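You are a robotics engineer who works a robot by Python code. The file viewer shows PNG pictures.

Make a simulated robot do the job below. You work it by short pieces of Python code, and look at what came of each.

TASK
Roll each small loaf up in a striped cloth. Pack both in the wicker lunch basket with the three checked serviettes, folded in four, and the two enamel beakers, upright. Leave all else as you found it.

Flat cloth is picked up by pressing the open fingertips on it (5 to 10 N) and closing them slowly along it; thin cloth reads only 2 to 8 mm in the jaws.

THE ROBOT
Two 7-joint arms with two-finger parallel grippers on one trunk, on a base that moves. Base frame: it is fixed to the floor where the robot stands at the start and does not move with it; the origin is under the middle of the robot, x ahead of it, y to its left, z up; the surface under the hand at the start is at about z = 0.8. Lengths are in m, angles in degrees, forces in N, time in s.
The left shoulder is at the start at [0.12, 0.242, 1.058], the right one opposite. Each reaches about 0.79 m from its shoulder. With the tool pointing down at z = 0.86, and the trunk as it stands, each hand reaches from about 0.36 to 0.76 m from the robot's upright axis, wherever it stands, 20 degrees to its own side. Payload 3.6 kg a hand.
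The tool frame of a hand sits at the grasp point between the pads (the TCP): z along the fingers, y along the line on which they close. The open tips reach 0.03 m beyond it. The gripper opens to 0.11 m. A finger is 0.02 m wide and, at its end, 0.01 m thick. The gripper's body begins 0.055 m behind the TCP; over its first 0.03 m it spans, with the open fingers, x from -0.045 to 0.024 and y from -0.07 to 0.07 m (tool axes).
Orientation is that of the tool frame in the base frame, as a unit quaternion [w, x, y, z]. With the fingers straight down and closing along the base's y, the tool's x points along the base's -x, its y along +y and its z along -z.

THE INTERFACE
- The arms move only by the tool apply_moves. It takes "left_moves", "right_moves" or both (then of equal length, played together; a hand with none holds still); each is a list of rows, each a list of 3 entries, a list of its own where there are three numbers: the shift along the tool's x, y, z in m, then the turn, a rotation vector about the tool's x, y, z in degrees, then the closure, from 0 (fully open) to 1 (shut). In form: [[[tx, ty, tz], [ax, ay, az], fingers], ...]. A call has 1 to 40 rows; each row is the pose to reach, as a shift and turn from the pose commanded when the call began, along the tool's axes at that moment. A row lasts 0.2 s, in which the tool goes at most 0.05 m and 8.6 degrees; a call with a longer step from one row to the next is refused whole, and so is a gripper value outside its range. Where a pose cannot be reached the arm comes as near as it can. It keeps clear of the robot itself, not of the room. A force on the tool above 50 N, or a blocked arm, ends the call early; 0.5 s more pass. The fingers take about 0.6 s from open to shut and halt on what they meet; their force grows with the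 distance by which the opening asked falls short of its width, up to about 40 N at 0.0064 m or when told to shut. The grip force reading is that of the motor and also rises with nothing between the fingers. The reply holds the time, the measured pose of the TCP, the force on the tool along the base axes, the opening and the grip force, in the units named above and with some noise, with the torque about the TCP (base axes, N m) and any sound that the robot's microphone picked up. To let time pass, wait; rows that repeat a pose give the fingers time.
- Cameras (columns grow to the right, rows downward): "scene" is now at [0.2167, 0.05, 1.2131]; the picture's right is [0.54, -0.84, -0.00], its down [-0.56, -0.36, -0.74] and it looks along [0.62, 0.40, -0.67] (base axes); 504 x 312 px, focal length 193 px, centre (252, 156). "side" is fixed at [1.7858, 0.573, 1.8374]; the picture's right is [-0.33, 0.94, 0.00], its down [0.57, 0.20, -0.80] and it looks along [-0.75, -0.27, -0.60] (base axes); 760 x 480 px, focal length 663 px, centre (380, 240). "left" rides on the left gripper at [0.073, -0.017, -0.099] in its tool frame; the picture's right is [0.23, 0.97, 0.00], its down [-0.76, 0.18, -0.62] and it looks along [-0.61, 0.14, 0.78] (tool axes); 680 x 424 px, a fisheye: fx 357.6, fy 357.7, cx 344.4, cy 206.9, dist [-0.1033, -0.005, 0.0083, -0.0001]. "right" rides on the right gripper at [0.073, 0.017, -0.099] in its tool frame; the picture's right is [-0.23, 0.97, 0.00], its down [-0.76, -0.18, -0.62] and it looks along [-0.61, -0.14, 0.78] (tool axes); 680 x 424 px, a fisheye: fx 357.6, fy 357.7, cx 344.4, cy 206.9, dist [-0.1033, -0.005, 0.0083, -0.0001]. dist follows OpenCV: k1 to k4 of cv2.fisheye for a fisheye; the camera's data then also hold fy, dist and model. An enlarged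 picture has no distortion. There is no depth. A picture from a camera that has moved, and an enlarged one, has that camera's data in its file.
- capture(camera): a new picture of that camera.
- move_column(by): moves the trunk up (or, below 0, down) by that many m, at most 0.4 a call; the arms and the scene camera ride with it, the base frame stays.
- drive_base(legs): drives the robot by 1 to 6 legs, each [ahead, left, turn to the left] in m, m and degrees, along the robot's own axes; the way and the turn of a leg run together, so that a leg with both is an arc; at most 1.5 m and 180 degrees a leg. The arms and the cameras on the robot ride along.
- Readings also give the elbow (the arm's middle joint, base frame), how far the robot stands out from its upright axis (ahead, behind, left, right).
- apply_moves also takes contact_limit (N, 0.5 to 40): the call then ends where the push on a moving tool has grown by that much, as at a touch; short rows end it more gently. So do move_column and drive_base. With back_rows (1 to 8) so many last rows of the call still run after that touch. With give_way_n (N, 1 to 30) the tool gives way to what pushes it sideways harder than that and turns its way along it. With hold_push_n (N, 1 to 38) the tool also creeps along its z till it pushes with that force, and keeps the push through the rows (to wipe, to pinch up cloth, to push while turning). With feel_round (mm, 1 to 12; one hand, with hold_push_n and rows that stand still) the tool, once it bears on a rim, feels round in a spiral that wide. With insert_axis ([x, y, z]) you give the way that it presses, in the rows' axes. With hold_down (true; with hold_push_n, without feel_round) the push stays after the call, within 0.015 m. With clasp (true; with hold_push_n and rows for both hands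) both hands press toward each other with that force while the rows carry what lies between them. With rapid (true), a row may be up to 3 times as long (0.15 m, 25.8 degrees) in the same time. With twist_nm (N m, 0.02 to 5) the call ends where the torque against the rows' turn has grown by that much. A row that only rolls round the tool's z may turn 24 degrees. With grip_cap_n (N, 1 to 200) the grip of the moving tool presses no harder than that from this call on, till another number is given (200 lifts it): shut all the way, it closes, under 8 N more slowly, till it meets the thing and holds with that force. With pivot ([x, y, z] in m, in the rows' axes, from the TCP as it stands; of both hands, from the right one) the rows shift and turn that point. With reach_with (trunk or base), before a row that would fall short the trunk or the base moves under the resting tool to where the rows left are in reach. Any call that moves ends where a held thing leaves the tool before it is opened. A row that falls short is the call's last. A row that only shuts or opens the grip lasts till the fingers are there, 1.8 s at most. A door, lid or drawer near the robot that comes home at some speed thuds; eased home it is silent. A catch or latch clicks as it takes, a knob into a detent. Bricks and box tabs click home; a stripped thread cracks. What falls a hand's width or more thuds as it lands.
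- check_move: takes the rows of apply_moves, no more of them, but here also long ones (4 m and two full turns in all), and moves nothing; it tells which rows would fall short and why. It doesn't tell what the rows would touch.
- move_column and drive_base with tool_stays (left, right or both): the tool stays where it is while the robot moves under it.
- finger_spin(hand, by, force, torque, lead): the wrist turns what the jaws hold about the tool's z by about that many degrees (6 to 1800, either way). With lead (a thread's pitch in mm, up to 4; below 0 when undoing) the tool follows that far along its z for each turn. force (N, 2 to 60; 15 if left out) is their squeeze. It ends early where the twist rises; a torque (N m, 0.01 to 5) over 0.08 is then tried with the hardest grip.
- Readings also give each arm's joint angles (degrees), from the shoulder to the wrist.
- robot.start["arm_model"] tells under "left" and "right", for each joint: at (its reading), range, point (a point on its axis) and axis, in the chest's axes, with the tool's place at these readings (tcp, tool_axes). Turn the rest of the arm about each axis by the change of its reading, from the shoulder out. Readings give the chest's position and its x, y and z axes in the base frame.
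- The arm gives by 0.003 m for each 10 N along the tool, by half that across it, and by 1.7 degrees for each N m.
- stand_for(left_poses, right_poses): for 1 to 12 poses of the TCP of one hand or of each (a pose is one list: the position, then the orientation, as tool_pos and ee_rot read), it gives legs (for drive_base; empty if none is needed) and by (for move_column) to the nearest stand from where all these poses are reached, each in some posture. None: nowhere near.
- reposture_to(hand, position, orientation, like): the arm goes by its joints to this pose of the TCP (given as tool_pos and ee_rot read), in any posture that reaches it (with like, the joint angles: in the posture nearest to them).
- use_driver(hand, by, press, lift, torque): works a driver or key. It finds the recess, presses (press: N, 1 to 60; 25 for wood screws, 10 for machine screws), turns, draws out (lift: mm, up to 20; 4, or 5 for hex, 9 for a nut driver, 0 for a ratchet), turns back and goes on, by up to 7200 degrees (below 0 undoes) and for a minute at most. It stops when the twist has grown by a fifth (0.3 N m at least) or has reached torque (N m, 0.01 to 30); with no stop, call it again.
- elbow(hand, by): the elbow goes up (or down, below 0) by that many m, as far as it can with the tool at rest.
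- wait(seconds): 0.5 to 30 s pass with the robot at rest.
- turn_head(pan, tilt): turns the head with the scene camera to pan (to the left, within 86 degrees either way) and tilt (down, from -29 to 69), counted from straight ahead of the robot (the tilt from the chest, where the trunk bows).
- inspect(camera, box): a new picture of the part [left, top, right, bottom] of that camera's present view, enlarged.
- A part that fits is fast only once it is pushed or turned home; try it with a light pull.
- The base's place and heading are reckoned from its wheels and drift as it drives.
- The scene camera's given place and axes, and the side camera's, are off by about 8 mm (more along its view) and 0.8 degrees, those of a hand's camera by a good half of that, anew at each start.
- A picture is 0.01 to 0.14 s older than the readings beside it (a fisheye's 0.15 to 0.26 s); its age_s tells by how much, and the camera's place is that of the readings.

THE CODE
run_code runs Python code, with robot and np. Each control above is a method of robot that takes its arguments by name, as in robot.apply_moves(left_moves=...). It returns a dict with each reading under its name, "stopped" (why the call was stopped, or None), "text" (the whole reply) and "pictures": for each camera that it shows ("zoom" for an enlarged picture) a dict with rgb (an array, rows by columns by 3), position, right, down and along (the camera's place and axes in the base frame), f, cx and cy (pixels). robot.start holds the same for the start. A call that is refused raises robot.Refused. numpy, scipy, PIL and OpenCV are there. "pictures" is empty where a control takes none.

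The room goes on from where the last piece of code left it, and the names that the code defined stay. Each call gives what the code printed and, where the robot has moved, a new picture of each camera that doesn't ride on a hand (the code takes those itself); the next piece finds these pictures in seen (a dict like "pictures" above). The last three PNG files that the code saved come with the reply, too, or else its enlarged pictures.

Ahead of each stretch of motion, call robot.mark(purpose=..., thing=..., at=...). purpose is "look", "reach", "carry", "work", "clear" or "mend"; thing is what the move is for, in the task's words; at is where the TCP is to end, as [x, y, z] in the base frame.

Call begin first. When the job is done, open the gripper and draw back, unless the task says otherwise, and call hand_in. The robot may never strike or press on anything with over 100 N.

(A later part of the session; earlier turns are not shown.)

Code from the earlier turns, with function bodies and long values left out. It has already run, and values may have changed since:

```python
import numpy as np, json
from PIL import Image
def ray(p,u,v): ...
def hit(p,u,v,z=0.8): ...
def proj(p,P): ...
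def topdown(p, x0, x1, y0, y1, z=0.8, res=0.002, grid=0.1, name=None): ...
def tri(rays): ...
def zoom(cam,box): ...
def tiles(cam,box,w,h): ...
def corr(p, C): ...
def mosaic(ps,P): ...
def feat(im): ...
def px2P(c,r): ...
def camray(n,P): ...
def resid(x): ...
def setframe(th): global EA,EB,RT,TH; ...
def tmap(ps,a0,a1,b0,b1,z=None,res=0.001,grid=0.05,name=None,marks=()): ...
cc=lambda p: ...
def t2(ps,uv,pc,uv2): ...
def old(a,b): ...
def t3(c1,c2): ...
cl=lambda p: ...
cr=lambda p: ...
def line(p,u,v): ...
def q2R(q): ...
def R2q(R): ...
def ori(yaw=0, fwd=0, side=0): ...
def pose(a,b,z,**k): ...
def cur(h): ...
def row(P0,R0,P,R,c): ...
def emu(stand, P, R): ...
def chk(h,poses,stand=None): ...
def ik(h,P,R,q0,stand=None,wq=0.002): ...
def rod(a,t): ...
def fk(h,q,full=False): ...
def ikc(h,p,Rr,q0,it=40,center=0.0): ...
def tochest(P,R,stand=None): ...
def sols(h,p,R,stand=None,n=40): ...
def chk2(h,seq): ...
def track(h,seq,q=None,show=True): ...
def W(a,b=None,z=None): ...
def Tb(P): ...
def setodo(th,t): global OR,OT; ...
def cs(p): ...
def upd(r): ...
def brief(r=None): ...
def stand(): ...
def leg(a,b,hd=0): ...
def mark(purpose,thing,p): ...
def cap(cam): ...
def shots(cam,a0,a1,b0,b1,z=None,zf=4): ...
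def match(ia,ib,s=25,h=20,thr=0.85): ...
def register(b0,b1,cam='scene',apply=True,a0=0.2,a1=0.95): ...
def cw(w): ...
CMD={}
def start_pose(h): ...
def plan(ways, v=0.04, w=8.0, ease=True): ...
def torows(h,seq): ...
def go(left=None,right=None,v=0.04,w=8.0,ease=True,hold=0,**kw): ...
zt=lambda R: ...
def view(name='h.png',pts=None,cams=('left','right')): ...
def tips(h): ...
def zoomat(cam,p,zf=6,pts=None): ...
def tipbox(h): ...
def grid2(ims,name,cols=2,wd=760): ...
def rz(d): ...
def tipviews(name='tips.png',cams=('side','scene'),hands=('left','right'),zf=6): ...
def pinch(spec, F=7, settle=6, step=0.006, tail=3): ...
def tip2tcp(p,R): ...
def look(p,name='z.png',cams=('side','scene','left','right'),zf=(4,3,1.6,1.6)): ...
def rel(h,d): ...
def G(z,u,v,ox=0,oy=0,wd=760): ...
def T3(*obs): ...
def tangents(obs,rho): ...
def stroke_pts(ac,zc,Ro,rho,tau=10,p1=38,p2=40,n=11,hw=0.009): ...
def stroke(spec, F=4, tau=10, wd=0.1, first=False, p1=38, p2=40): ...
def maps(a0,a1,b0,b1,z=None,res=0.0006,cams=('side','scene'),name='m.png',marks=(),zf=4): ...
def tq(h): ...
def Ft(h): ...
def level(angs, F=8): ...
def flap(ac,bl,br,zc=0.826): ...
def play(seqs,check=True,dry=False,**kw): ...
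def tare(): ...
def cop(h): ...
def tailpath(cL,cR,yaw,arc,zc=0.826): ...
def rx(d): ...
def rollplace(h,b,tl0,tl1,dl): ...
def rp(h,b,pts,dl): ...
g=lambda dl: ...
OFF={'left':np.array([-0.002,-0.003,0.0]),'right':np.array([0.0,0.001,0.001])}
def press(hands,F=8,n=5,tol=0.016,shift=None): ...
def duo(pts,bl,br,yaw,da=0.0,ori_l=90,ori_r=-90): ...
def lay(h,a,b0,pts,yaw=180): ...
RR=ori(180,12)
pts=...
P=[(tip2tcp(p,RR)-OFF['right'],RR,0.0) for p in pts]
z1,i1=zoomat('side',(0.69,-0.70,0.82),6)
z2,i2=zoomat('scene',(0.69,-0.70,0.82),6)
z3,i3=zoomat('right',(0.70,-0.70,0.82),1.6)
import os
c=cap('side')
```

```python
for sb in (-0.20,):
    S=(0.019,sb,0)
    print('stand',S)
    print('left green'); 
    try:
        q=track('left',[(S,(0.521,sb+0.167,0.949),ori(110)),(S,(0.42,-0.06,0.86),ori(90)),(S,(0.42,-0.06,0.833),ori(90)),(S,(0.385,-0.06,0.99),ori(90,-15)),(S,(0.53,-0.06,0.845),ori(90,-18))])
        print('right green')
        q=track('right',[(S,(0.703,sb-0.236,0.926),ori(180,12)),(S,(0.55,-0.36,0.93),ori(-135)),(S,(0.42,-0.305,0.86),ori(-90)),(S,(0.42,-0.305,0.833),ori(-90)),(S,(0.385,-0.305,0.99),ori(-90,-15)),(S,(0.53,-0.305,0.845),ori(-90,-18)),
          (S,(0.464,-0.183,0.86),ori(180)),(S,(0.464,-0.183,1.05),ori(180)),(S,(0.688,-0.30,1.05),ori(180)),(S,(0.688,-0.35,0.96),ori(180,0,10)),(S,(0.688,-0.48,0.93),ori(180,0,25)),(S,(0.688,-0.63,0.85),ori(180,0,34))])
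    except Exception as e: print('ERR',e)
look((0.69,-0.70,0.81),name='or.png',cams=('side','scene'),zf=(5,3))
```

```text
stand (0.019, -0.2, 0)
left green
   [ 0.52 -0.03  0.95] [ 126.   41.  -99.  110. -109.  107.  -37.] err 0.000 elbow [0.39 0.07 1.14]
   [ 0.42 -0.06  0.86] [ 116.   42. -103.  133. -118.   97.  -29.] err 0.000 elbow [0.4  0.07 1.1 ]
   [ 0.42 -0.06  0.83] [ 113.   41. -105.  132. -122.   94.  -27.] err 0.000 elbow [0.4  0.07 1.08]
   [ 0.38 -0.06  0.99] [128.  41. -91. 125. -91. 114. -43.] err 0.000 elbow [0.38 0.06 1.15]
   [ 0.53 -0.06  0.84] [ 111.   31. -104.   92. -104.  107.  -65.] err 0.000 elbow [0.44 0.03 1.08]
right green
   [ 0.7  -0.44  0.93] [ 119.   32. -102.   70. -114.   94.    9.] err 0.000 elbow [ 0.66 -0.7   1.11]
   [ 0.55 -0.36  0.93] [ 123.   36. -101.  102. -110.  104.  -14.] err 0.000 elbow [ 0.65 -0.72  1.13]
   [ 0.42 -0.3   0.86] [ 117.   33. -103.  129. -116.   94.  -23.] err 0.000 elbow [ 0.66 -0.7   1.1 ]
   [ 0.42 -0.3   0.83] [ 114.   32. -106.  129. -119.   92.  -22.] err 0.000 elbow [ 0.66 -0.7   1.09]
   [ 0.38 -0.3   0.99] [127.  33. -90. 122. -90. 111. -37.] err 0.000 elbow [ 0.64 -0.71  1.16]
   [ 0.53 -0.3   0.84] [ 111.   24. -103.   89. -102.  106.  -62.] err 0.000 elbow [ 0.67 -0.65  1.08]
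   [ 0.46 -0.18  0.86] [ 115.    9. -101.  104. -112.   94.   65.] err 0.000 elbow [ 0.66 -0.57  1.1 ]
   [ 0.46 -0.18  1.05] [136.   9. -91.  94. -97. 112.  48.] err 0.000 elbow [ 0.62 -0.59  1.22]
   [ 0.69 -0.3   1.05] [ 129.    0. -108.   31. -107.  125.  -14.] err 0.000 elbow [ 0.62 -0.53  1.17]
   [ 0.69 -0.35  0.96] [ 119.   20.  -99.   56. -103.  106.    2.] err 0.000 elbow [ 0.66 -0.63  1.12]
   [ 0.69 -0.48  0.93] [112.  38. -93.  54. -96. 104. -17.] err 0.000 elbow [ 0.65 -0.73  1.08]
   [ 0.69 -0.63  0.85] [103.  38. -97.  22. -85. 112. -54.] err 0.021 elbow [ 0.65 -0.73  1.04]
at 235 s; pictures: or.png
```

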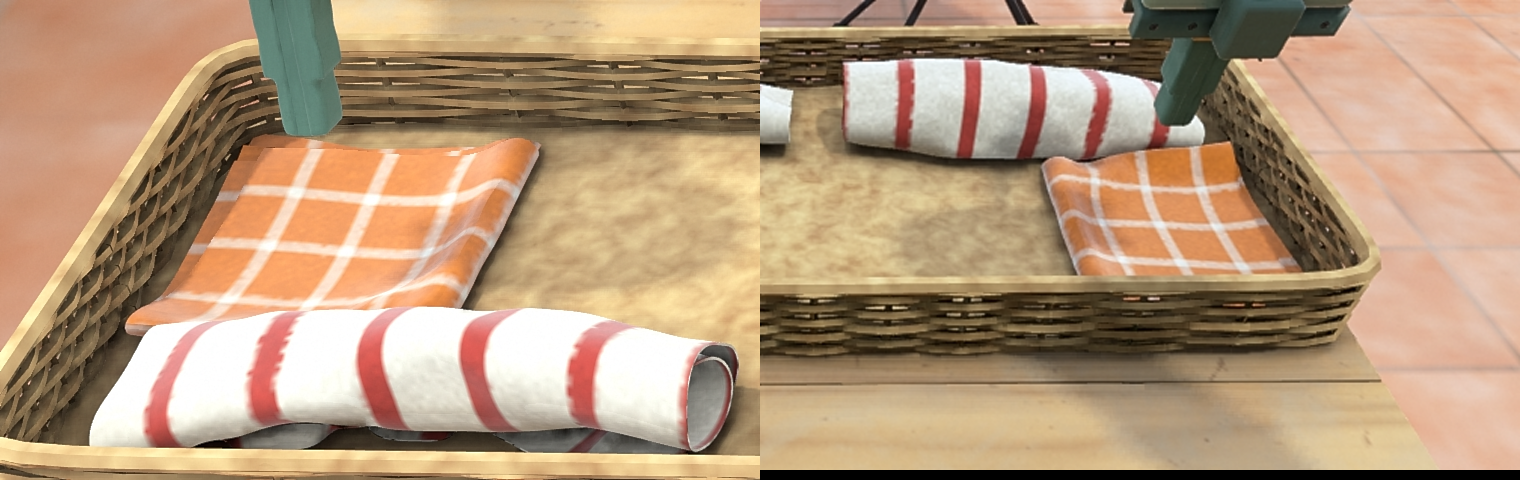

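```python
S=(0.019,-0.27,0)
q=track('right',[(S,(0.703,-0.506,0.926),ori(180,12)),(S,(0.55,-0.40,0.93),ori(-135)),(S,(0.42,-0.305,0.833),ori(-90)),(S,(0.385,-0.305,0.99),ori(-90,-15)),(S,(0.53,-0.305,0.845),ori(-90,-18)),
          (S,(0.464,-0.183,0.86),ori(180)),(S,(0.464,-0.183,1.05),ori(180)),(S,(0.60,-0.22,1.05),ori(180)),(S,(0.688,-0.33,1.0),ori(180,0,10)),(S,(0.688,-0.38,0.96),ori(180,0,15)),(S,(0.688,-0.48,0.93),ori(180,0,25)),(S,(0.688,-0.63,0.85),ori(180,0,34))])
mark('reach','green checked serviette',(0.42,-0.06,0.84))
r=upd(robot.drive_base(legs=[leg(0.019,-0.27)])); CMD.clear(); print(r['stopped'])
register(-0.7,0.1); print(stand()); brief()
maps(0.22,0.62,-0.40,0.06,res=0.0006,name='gr.png')
```

```text
[ 0.7  -0.51  0.93] [ 119.   32. -102.   70. -114.   94.    9.] err 0.000 elbow [ 0.66 -0.7   1.11]
   [ 0.55 -0.4   0.93] [ 123.   32. -101.  101. -109.  103.  -10.] err 0.000 elbow [ 0.65 -0.7   1.14]
   [ 0.42 -0.3   0.83] [ 115.   18. -105.  120. -116.   89.  -15.] err 0.000 elbow [ 0.66 -0.62  1.1 ]
   [ 0.38 -0.3   0.99] [127.  20. -89. 114. -88. 107. -31.] err 0.000 elbow [ 0.65 -0.64  1.17]
   [ 0.53 -0.3   0.84] [ 111.   12. -103.   81. -100.  105.  -58.] err 0.000 elbow [ 0.66 -0.59  1.08]
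   [ 0.46 -0.18  0.86] [ 115.   -3. -100.   91. -110.   95.   64.] err 0.000 elbow [ 0.63 -0.51  1.1 ]
   [ 0.46 -0.18  1.05] [137.  -4. -91.  80. -96. 112.  47.] err 0.000 elbow [ 0.6  -0.52  1.22]
   [ 0.6  -0.22  1.05] [ 133.   -9. -101.   47. -102.  120.   14.] err 0.000 elbow [ 0.59 -0.49  1.19]
   [ 0.69 -0.33  1.  ] [ 123.    5.  -99.   42. -101.  111.    1.] err 0.000 elbow [ 0.64 -0.55  1.14]
   [ 0.69 -0.38  0.96] [ 117.   17.  -96.   55. -100.  103.    5.] err 0.000 elbow [ 0.66 -0.62  1.12]
   [ 0.69 -0.48  0.93] [111.  33. -91.  59. -95.  99.  -5.] err 0.000 elbow [ 0.66 -0.7   1.08]
   [ 0.69 -0.63  0.85] [101.  37. -90.  32. -90. 107. -41.] err 0.000 elbow [ 0.66 -0.73  1.03]
None
scene n 148 inl 100 rot -0.05 scale 0.9985 shift(table) [0.0004 0.0013] spread [0.08 0.12]
[ 0.02097453 -0.27090711  0.20271138]
t 237.4 stopped None
 left [ 0.519  -0.0972  0.9485] z->[-0. -0. -1.] x->[ 0.35 -0.94 -0.  ] F[ 0.2 -0.2 -0.5] w 0.0362 g 0.1 q[ 126   42  -99  110 -109  108  -37]
 right [ 0.7074 -0.4982  0.9257] z->[ 0.21  0.01 -0.98] x->[0.98 0.02 0.21] F[ 0.5 -0.2  0. ] w 0.0000 g 31.3 q[ 115   32  -96   70 -120   98    7]
at 237 s; pictures: scene, side, gr.png
```

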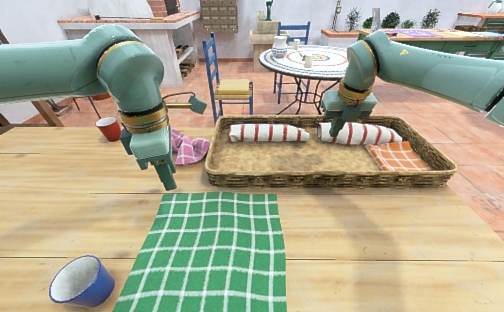

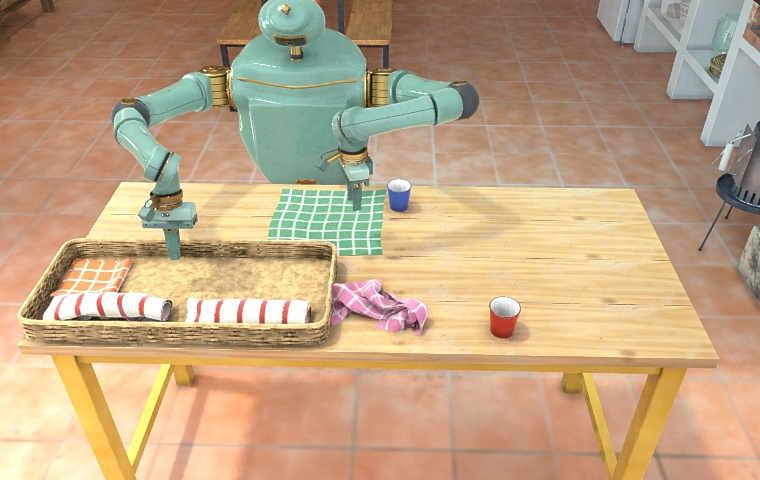

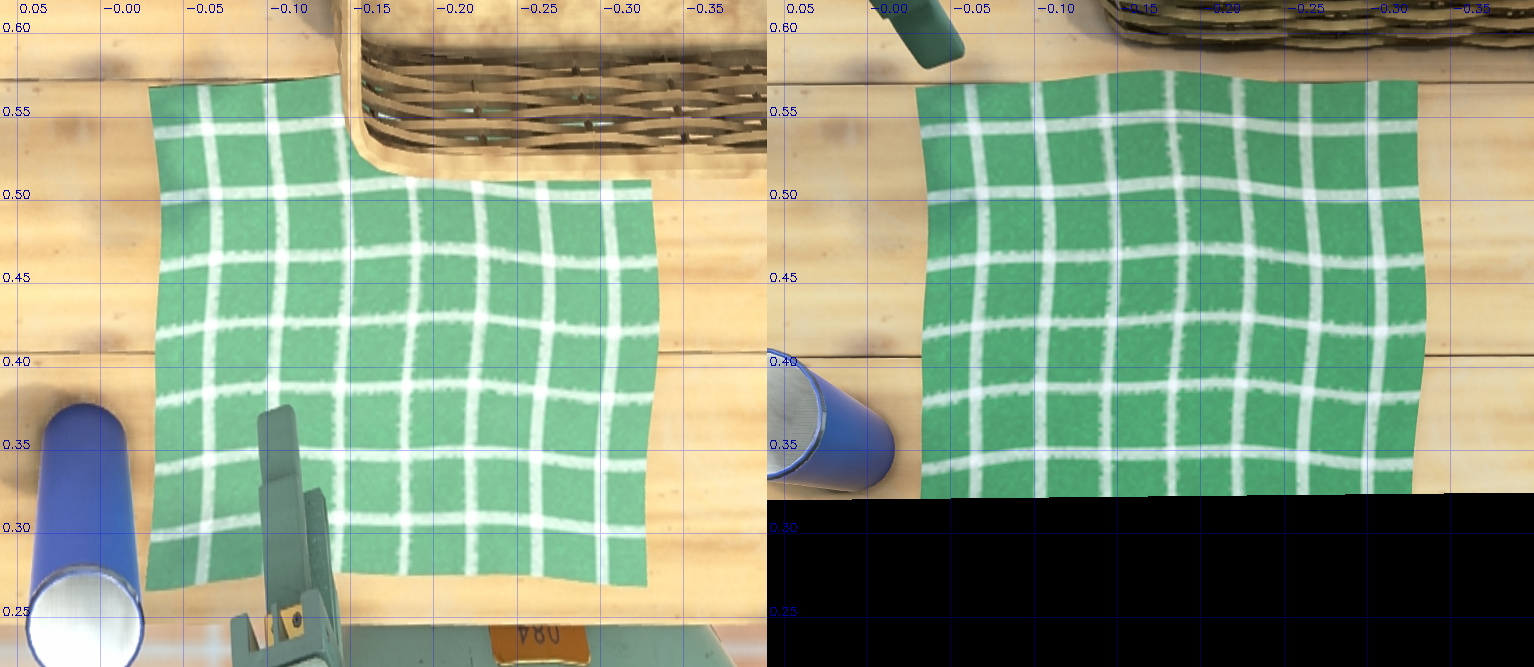

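```python
pl=np.array([0.4205,-0.061,0.839])-OFF['left']; pr=np.array([0.420,-0.308,0.839])-OFF['right']
mark('reach','green checked serviette',pl)
go(left=[((0.47,-0.08,0.94),ori(100),0.04),(pl+[0.004,-0.002,0.035],ori(90,1.1),0.04),(pl,ori(90,1.1),0.04)],
   right=[((0.58,-0.42,0.94),ori(-140,6),0.02),(pr+[0.012,-0.008,0.045],ori(-94),0.04),(pr,ori(-90),0.04)],v=0.045,w=8.3,hold=1)
brief()
tipviews()
maps(0.30,0.56,-0.38,0.04,res=0.0006,name='gr.png')
```

```text
t 240.7 stopped None
 left [ 0.4262 -0.061   0.8389] z->[ 0.02  0.   -1.  ] x->[ 0. -1. -0.] F[-0.1 -0.3 -0.2] w 0.0392 g 0.1 q[ 115   56 -107  135 -123   96  -40]
 right [ 0.4195 -0.3092  0.8387] z->[ 0. -0. -1.] x->[ 0.  1. -0.] F[ 0.2 -0.1  0.2] w 0.0390 g 0.0 q[ 112   19 -101  121 -119   95  -17]
at 241 s; pictures: scene, side, tips.png, gr.png
```

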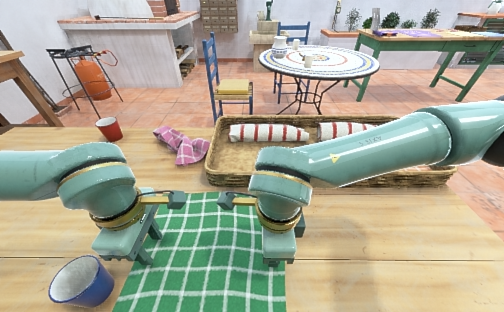

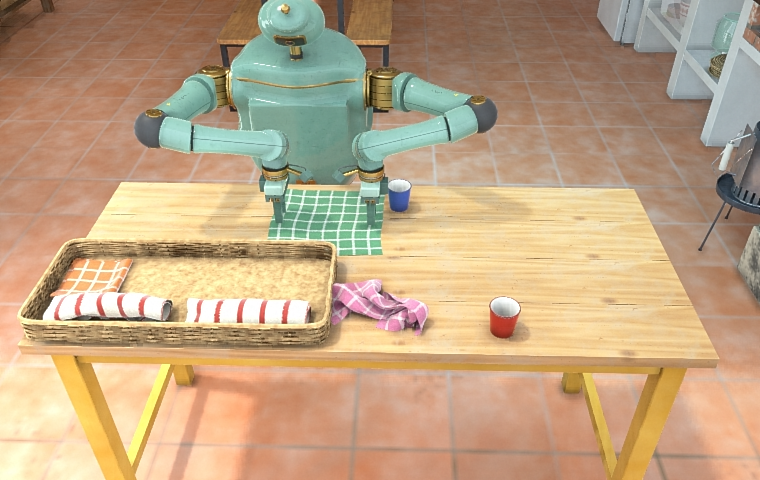

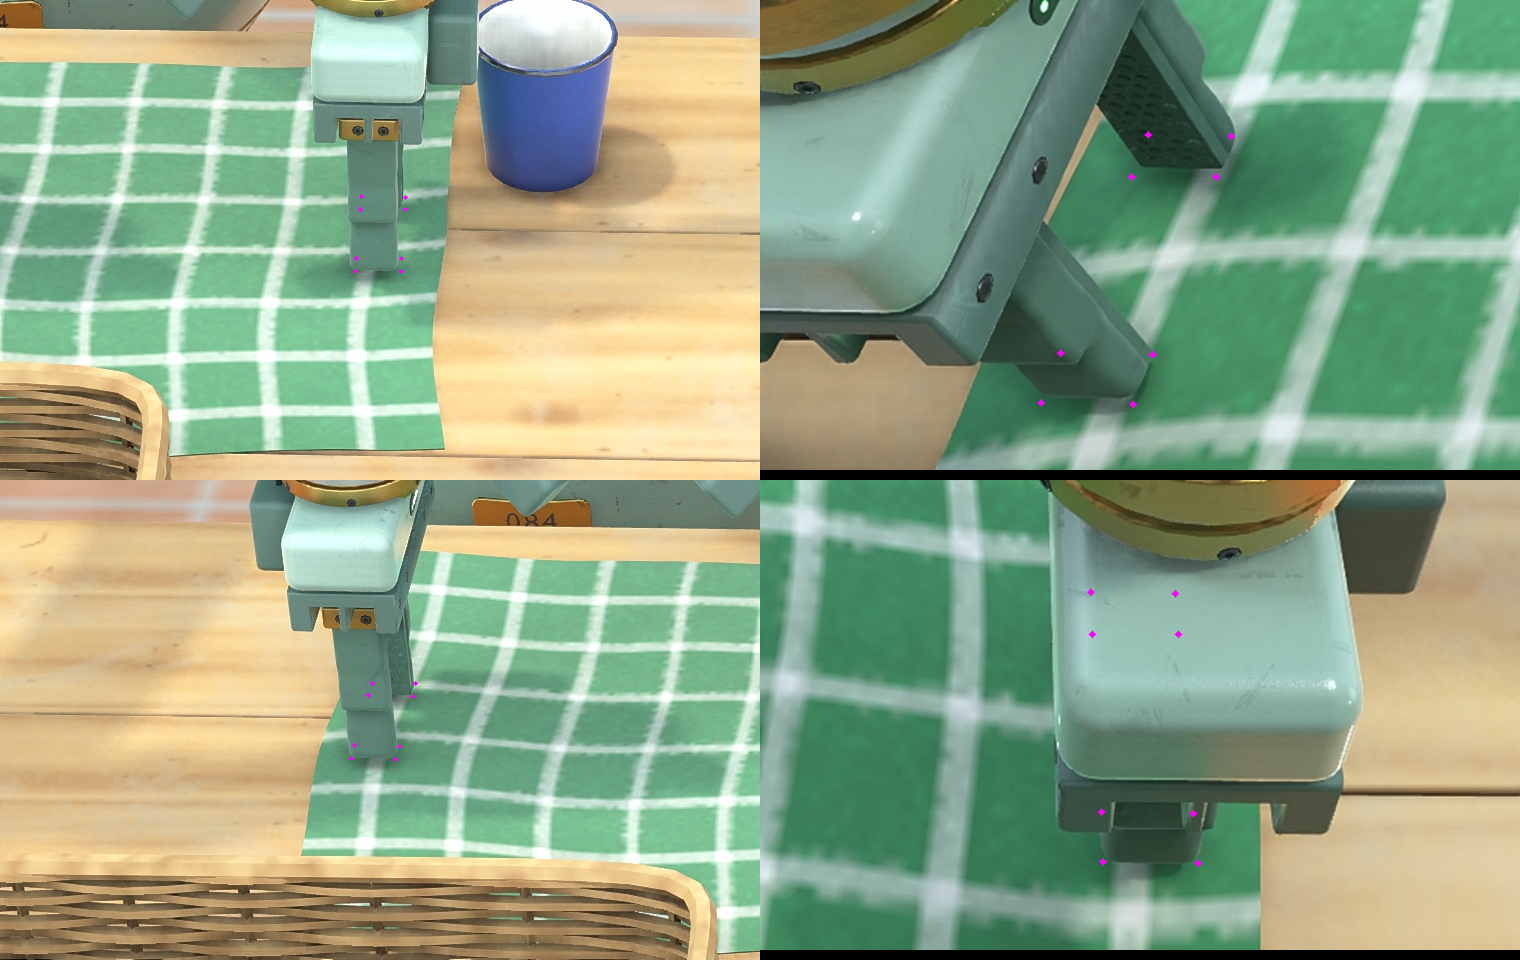

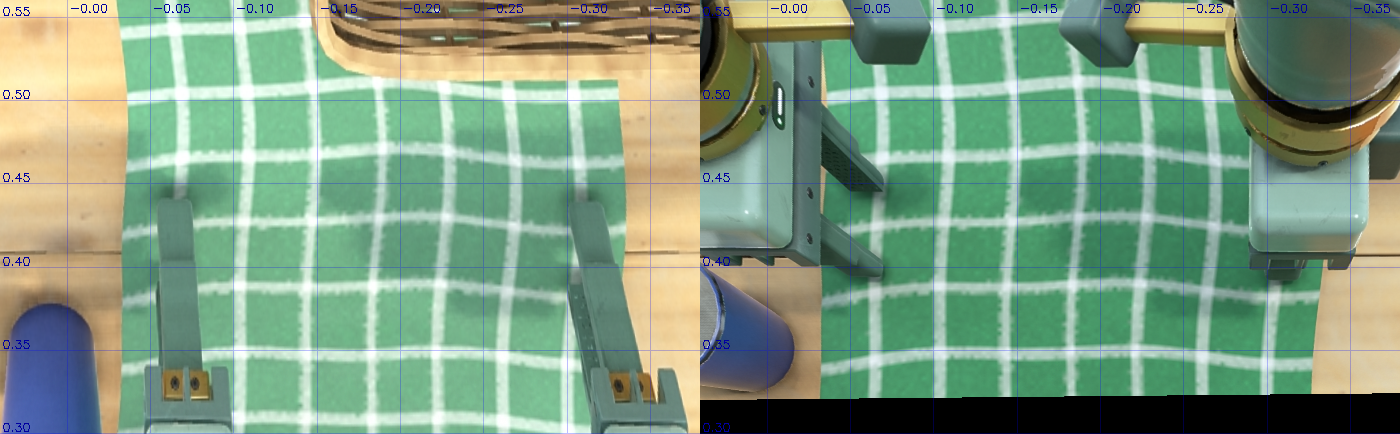

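```python
mark('work','green checked serviette',(0.42,-0.06,0.833))
tare(); ok=press(['left','right'],8); print(ok)
if ok:
    pinch({h:(rel(h,(0,0,0)),(0,0,0)) for h in('left','right')},F=8,settle=1); brief()
    look((0.42,-0.18,0.81),zf=(3.5,1.6,1.6,1.6))
```

```text
tare {'left': (array([ 0. , -0.3, -0.2]), array([0.05, 0.  , 0.  ])), 'right': (array([0.2, 0. , 0.2]), array([-0.01,  0.02,  0.  ]))}
cop {'left': (0.0078, array([-0.9,  0.2, 10.8]), array([ 0.015,  0.006, -1.   ])), 'right': (0.0018, array([ 0.2, -0.7,  7.8]), array([-0.   , -0.003, -1.   ]))}
True
t 249.9 stopped None
 left [ 0.4254 -0.0614  0.8325] z->[ 0.02  0.   -1.  ] x->[-0. -1. -0.] F[-1.1  0.6  9.7] w 0.0022 g 8.3 q[ 114   56 -107  135 -124   95  -40]
 right [ 0.4188 -0.3091  0.833 ] z->[ 0.  0. -1.] x->[0. 1. 0.] F[ 0.7 -0.3  5.1] w 0.0022 g 12.7 q[ 111   19 -102  121 -119   94  -17]
at 250 s; pictures: scene, side, z.png
```

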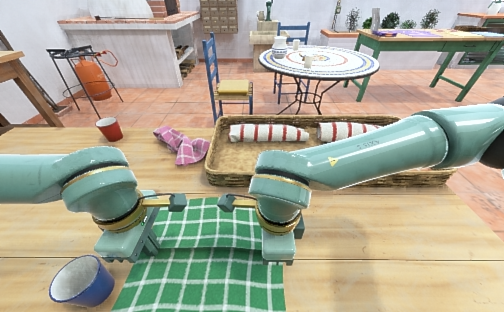

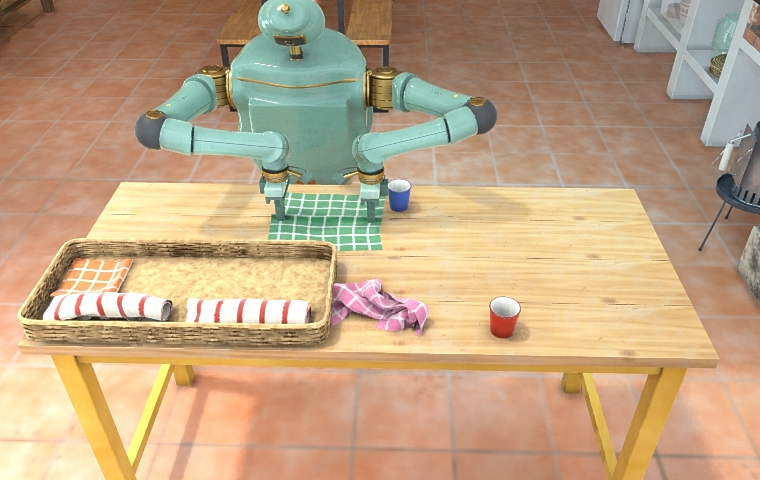

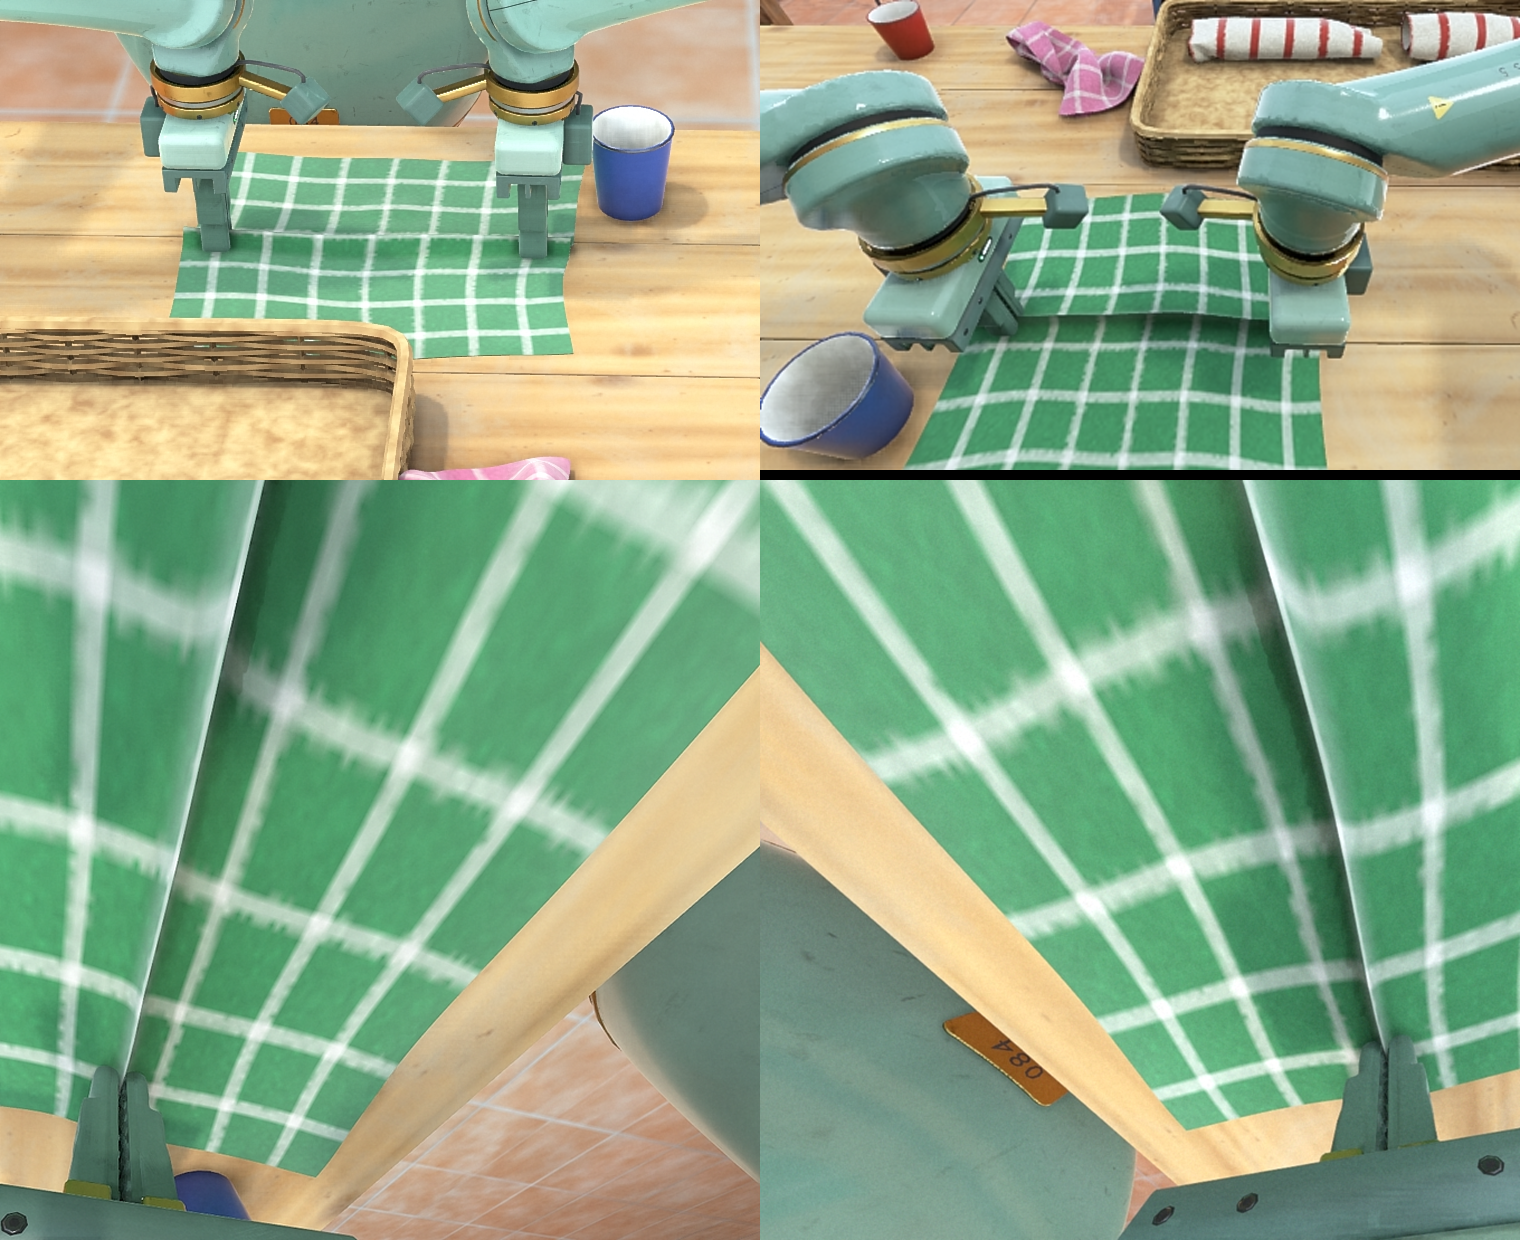

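```python
up=[(0.416,0.85,-2),(0.40,0.92,-10),(0.378,0.962,-15)]
L,R_=duo(up,-0.0638,-0.3068,0)
mark('work','green checked serviette',L[-1][0])
go(left=L,right=R_,v=0.025); brief()
look((0.39,-0.185,0.88),zf=(3,1.2,1.2,1.2))
```

```text
t 252.6 stopped None
 left [ 0.3911 -0.0644  0.9901] z->[-0.26  0.   -0.97] x->[ 0. -1. -0.] F[ 0.2  0.  -0.2] w 0.0022 g 8.1 q[132  54 -95 127 -96 121 -57]
 right [ 0.3859 -0.3081  0.9881] z->[-0.26  0.   -0.97] x->[-0.  1.  0.] F[-0.4  0.3  0.3] w 0.0022 g 13.2 q[123  20 -86 114 -92 111 -31]
at 254 s; pictures: scene, side, z.png
```

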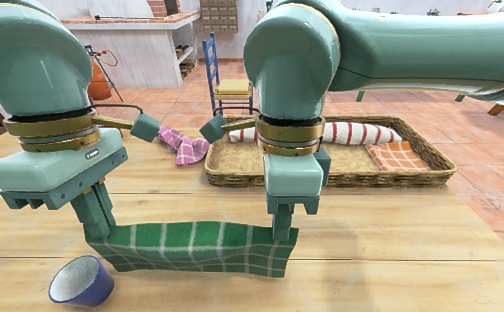

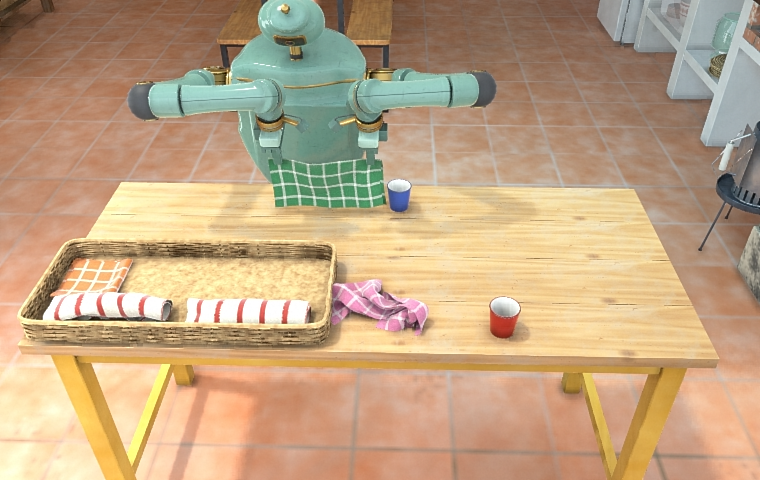

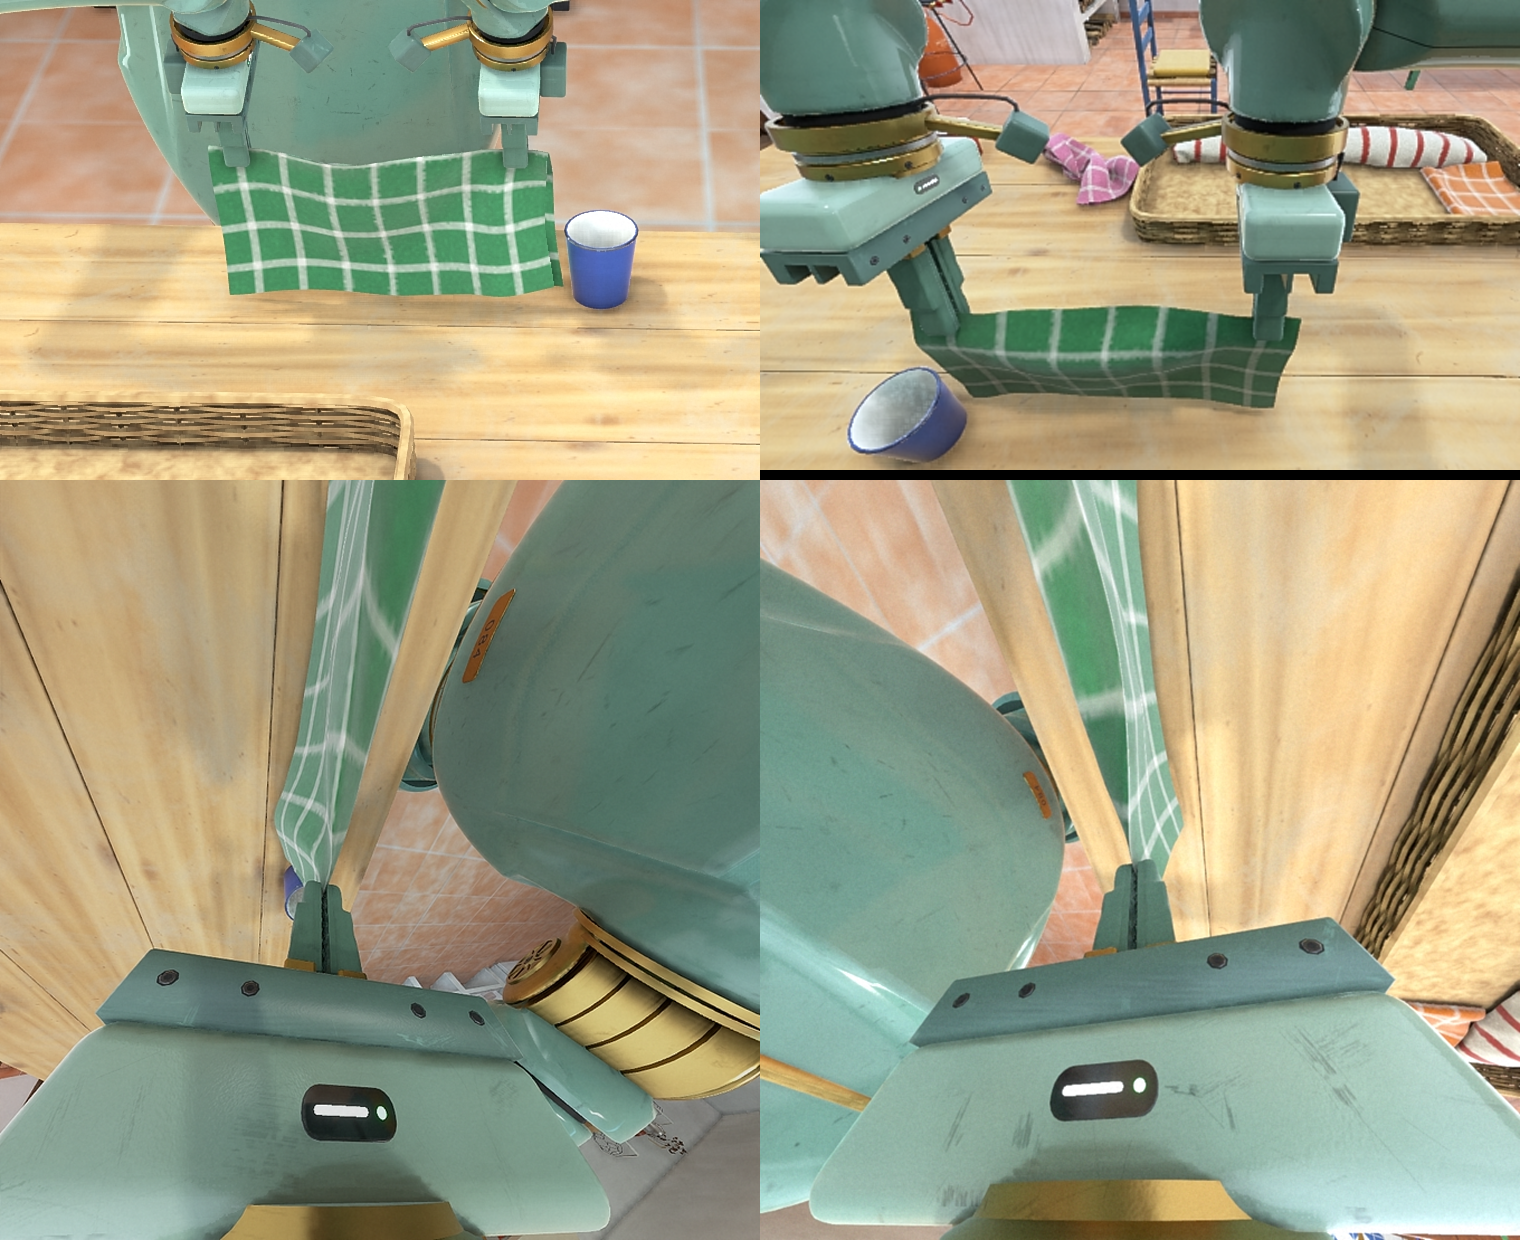

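```python
dn=[(0.388,0.944,-15),(0.415,0.922,-16),(0.455,0.882,-17),(0.495,0.840,-18),(0.52,0.815,-18)]
L,R_=duo(dn,-0.0638,-0.3072,0)
mark('work','green checked serviette',L[-1][0])
go(left=L,right=R_,v=0.02); brief()
look((0.47,-0.185,0.81),zf=(3,1.2,1.2,1.2))
```

```text
t 257.1 stopped None
 left [ 0.535  -0.0639  0.8423] z->[-0.31  0.01 -0.95] x->[-0.   -1.   -0.01] F[-0.2  0.1 -0.2] w 0.0022 g 7.8 q[ 114   39 -108   94 -105  107  -73]
 right [ 0.5291 -0.3079  0.8406] z->[-0.31 -0.   -0.95] x->[ 0.  1. -0.] F[-0.7  0.5  0.3] w 0.0022 g 12.7 q[ 110   13 -103   82 -100  104  -57]
at 257 s; pictures: scene, side, z.png
```

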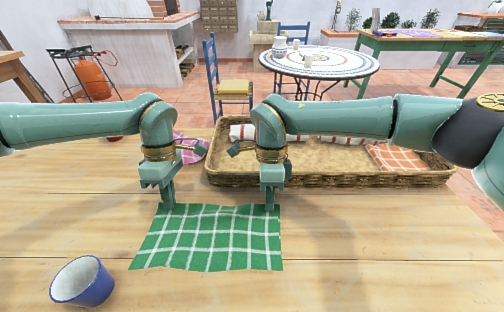

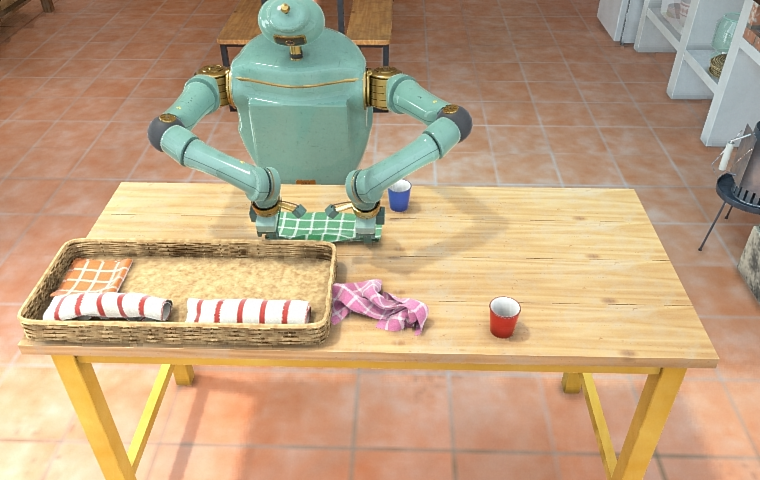

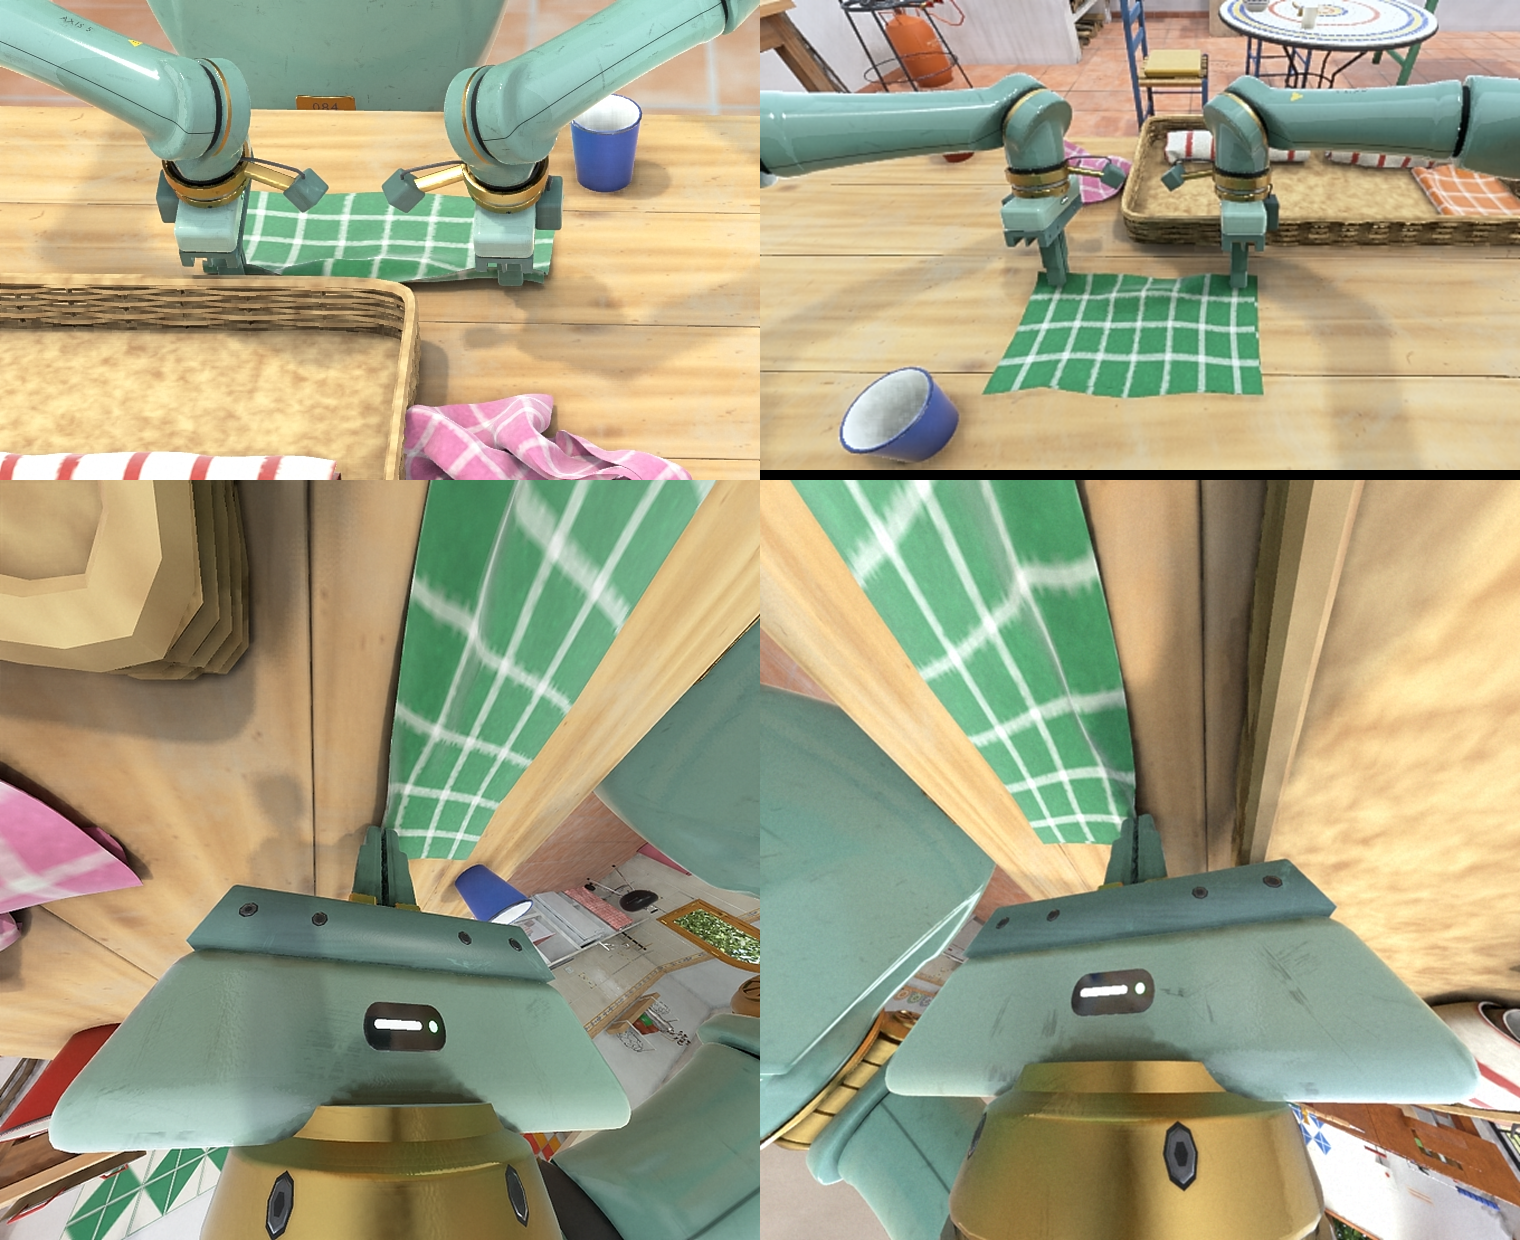

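```python
mark('clear','green checked serviette',(0.62,0.03,0.97))
go(left=[(rel('left',(0,0,0.002)),None,0.036)],right=[(rel('right',(0,0,0.002)),None,0.036)],ease=False,hold=1)
Lw=[(rel('left',(0.008,0,0.05)),ori(90,-14),0.036),((0.57,-0.02,0.94),ori(120,2),0.036),((0.63,0.02,0.97),ori(165,25),0.036)]
Rw=[(rel('right',(0.006,0,0.05)),ori(-90,-14),0.036),((0.50,-0.28,0.915),ori(-130,-5),0.045),((0.468,-0.21,0.90),ori(-180),0.052)]
go(left=Lw,right=Rw,v=0.045,w=8.3,hold=1); brief()
maps(0.34,0.60,-0.38,0.02,res=0.0005,name='gr.png')
c=cap('left'); Image.fromarray(c['rgb']).resize((1360,848),Image.LANCZOS).save('l.png')
```

```text
t 261.4 stopped None
 left [0.63   0.0192 0.9691] z->[ 0.42  0.   -0.91] x->[ 0.88 -0.25  0.41] F[-0.5 -0.5 -0.5] w 0.0361 g 0.1 q[ 120   56  -93  103 -128   95    5]
 right [ 0.4678 -0.2098  0.8981] z->[ 0.  0. -1.] x->[ 1. -0.  0.] F[-0.1 -0.1  0.3] w 0.0521 g 0.0 q[ 112    2  -91   95 -118  108   59]
at 261 s; pictures: scene, side, gr.png, l.png
```

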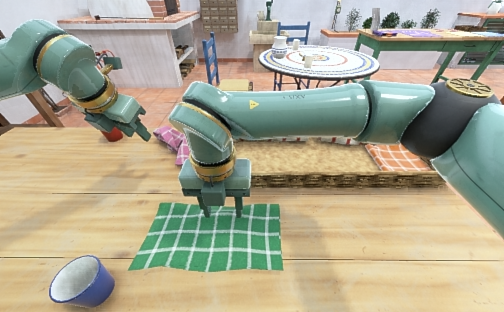

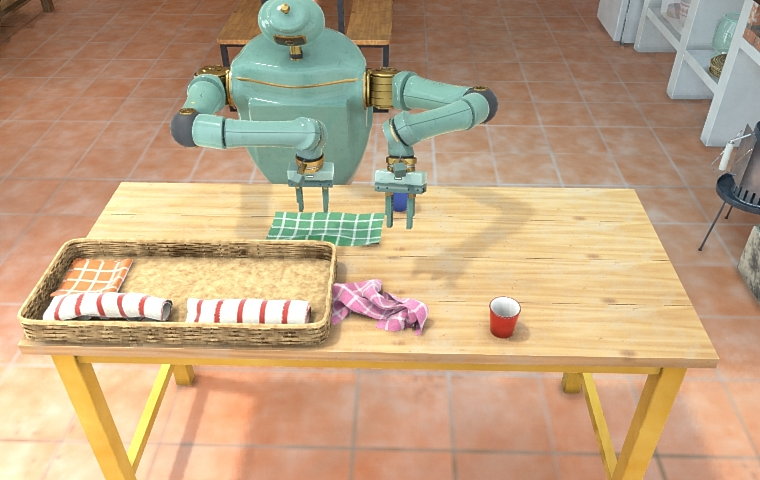

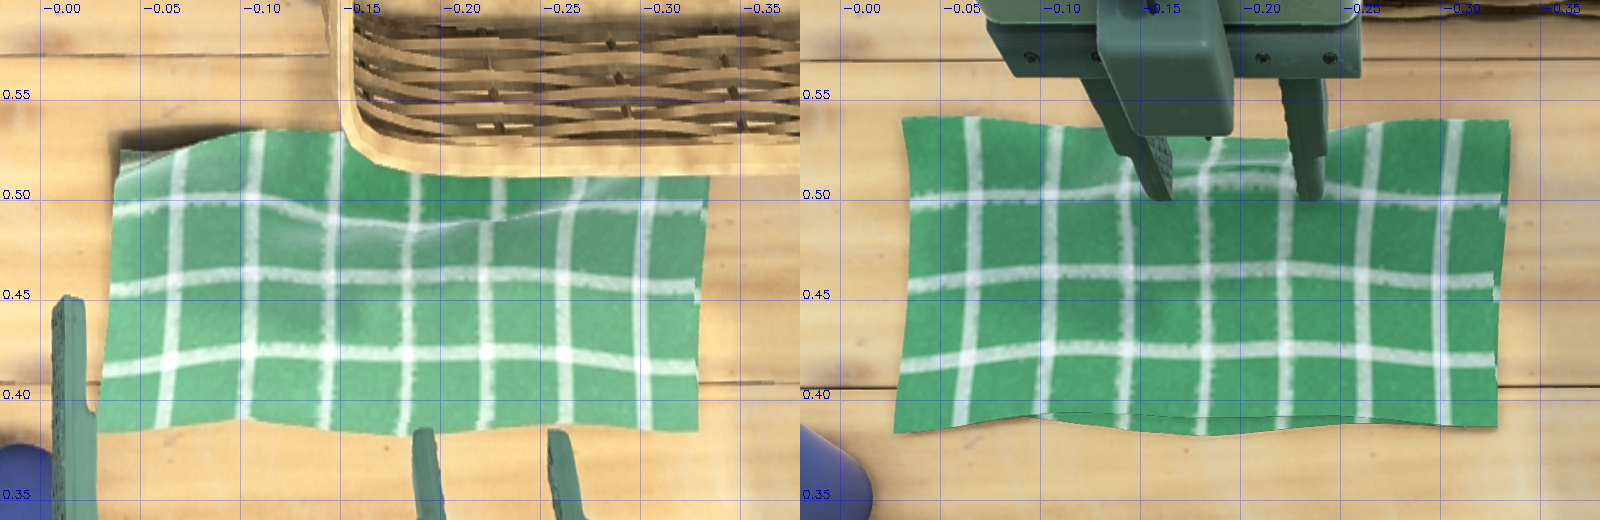

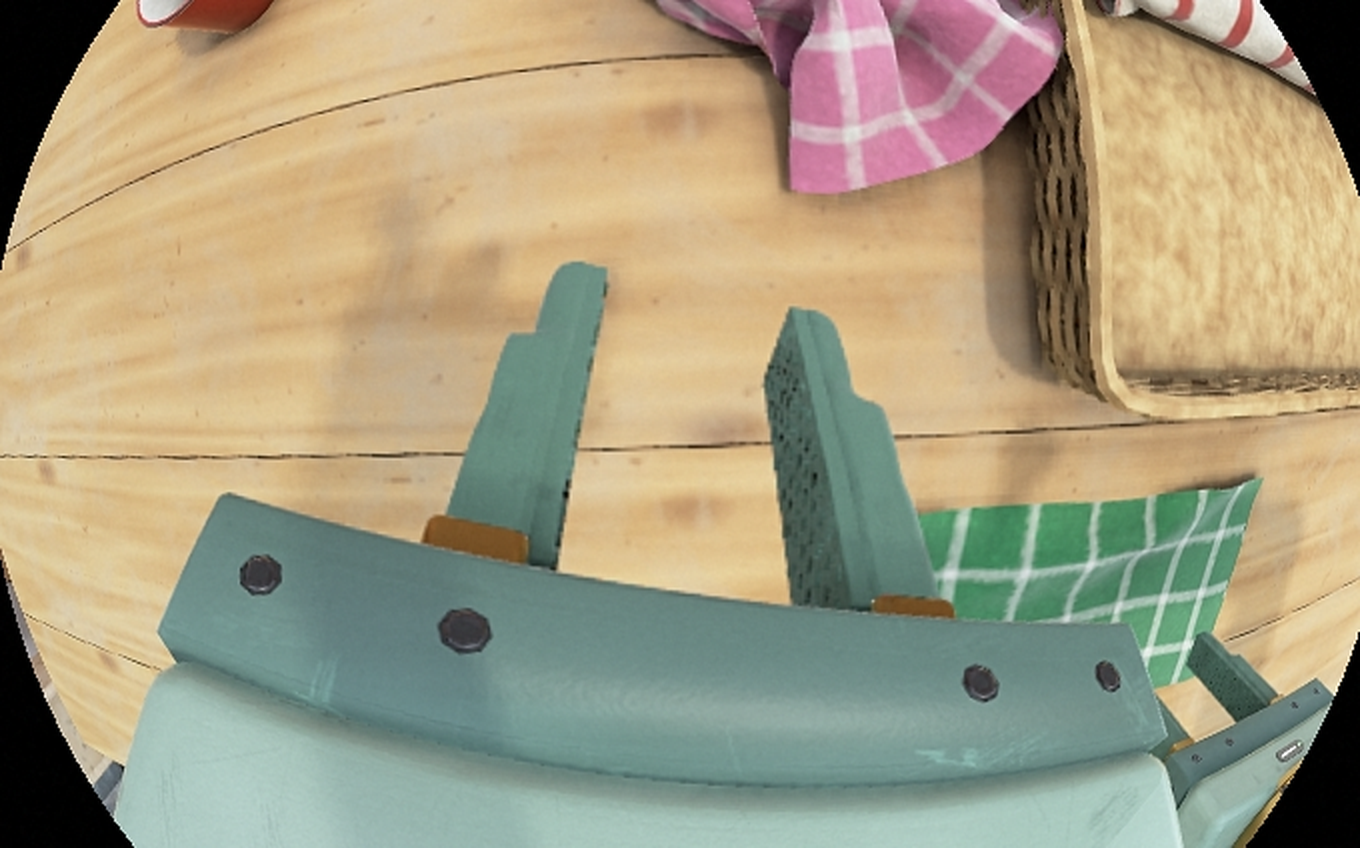

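```python
p=np.array([0.462,-0.181,0.842])-OFF['right']
mark('reach','green checked serviette',p)
Rr=rx(0.3)@ori(-180)
go(right=[(p+[0.001,-0.004,0.02],Rr,0.052),(p,Rr,0.052)],v=0.03,hold=1); brief()
tipviews(hands=('right',))
```

```text
t 262.7 stopped None
 left [0.6295 0.0193 0.9696] z->[ 0.42  0.   -0.91] x->[ 0.88 -0.26  0.41] F[-0.2 -0.6 -0.3] w 0.0361 g 0.1 q[ 120   56  -93  103 -128   95    4]
 right [ 0.4616 -0.1819  0.8389] z->[-0.    0.01 -1.  ] x->[ 1. -0. -0.] F[-0.  -0.1  0.6] w 0.0521 g 0.0 q[ 105   -3  -95   91 -122  102   62]
at 263 s; pictures: scene, side, tips.png
```

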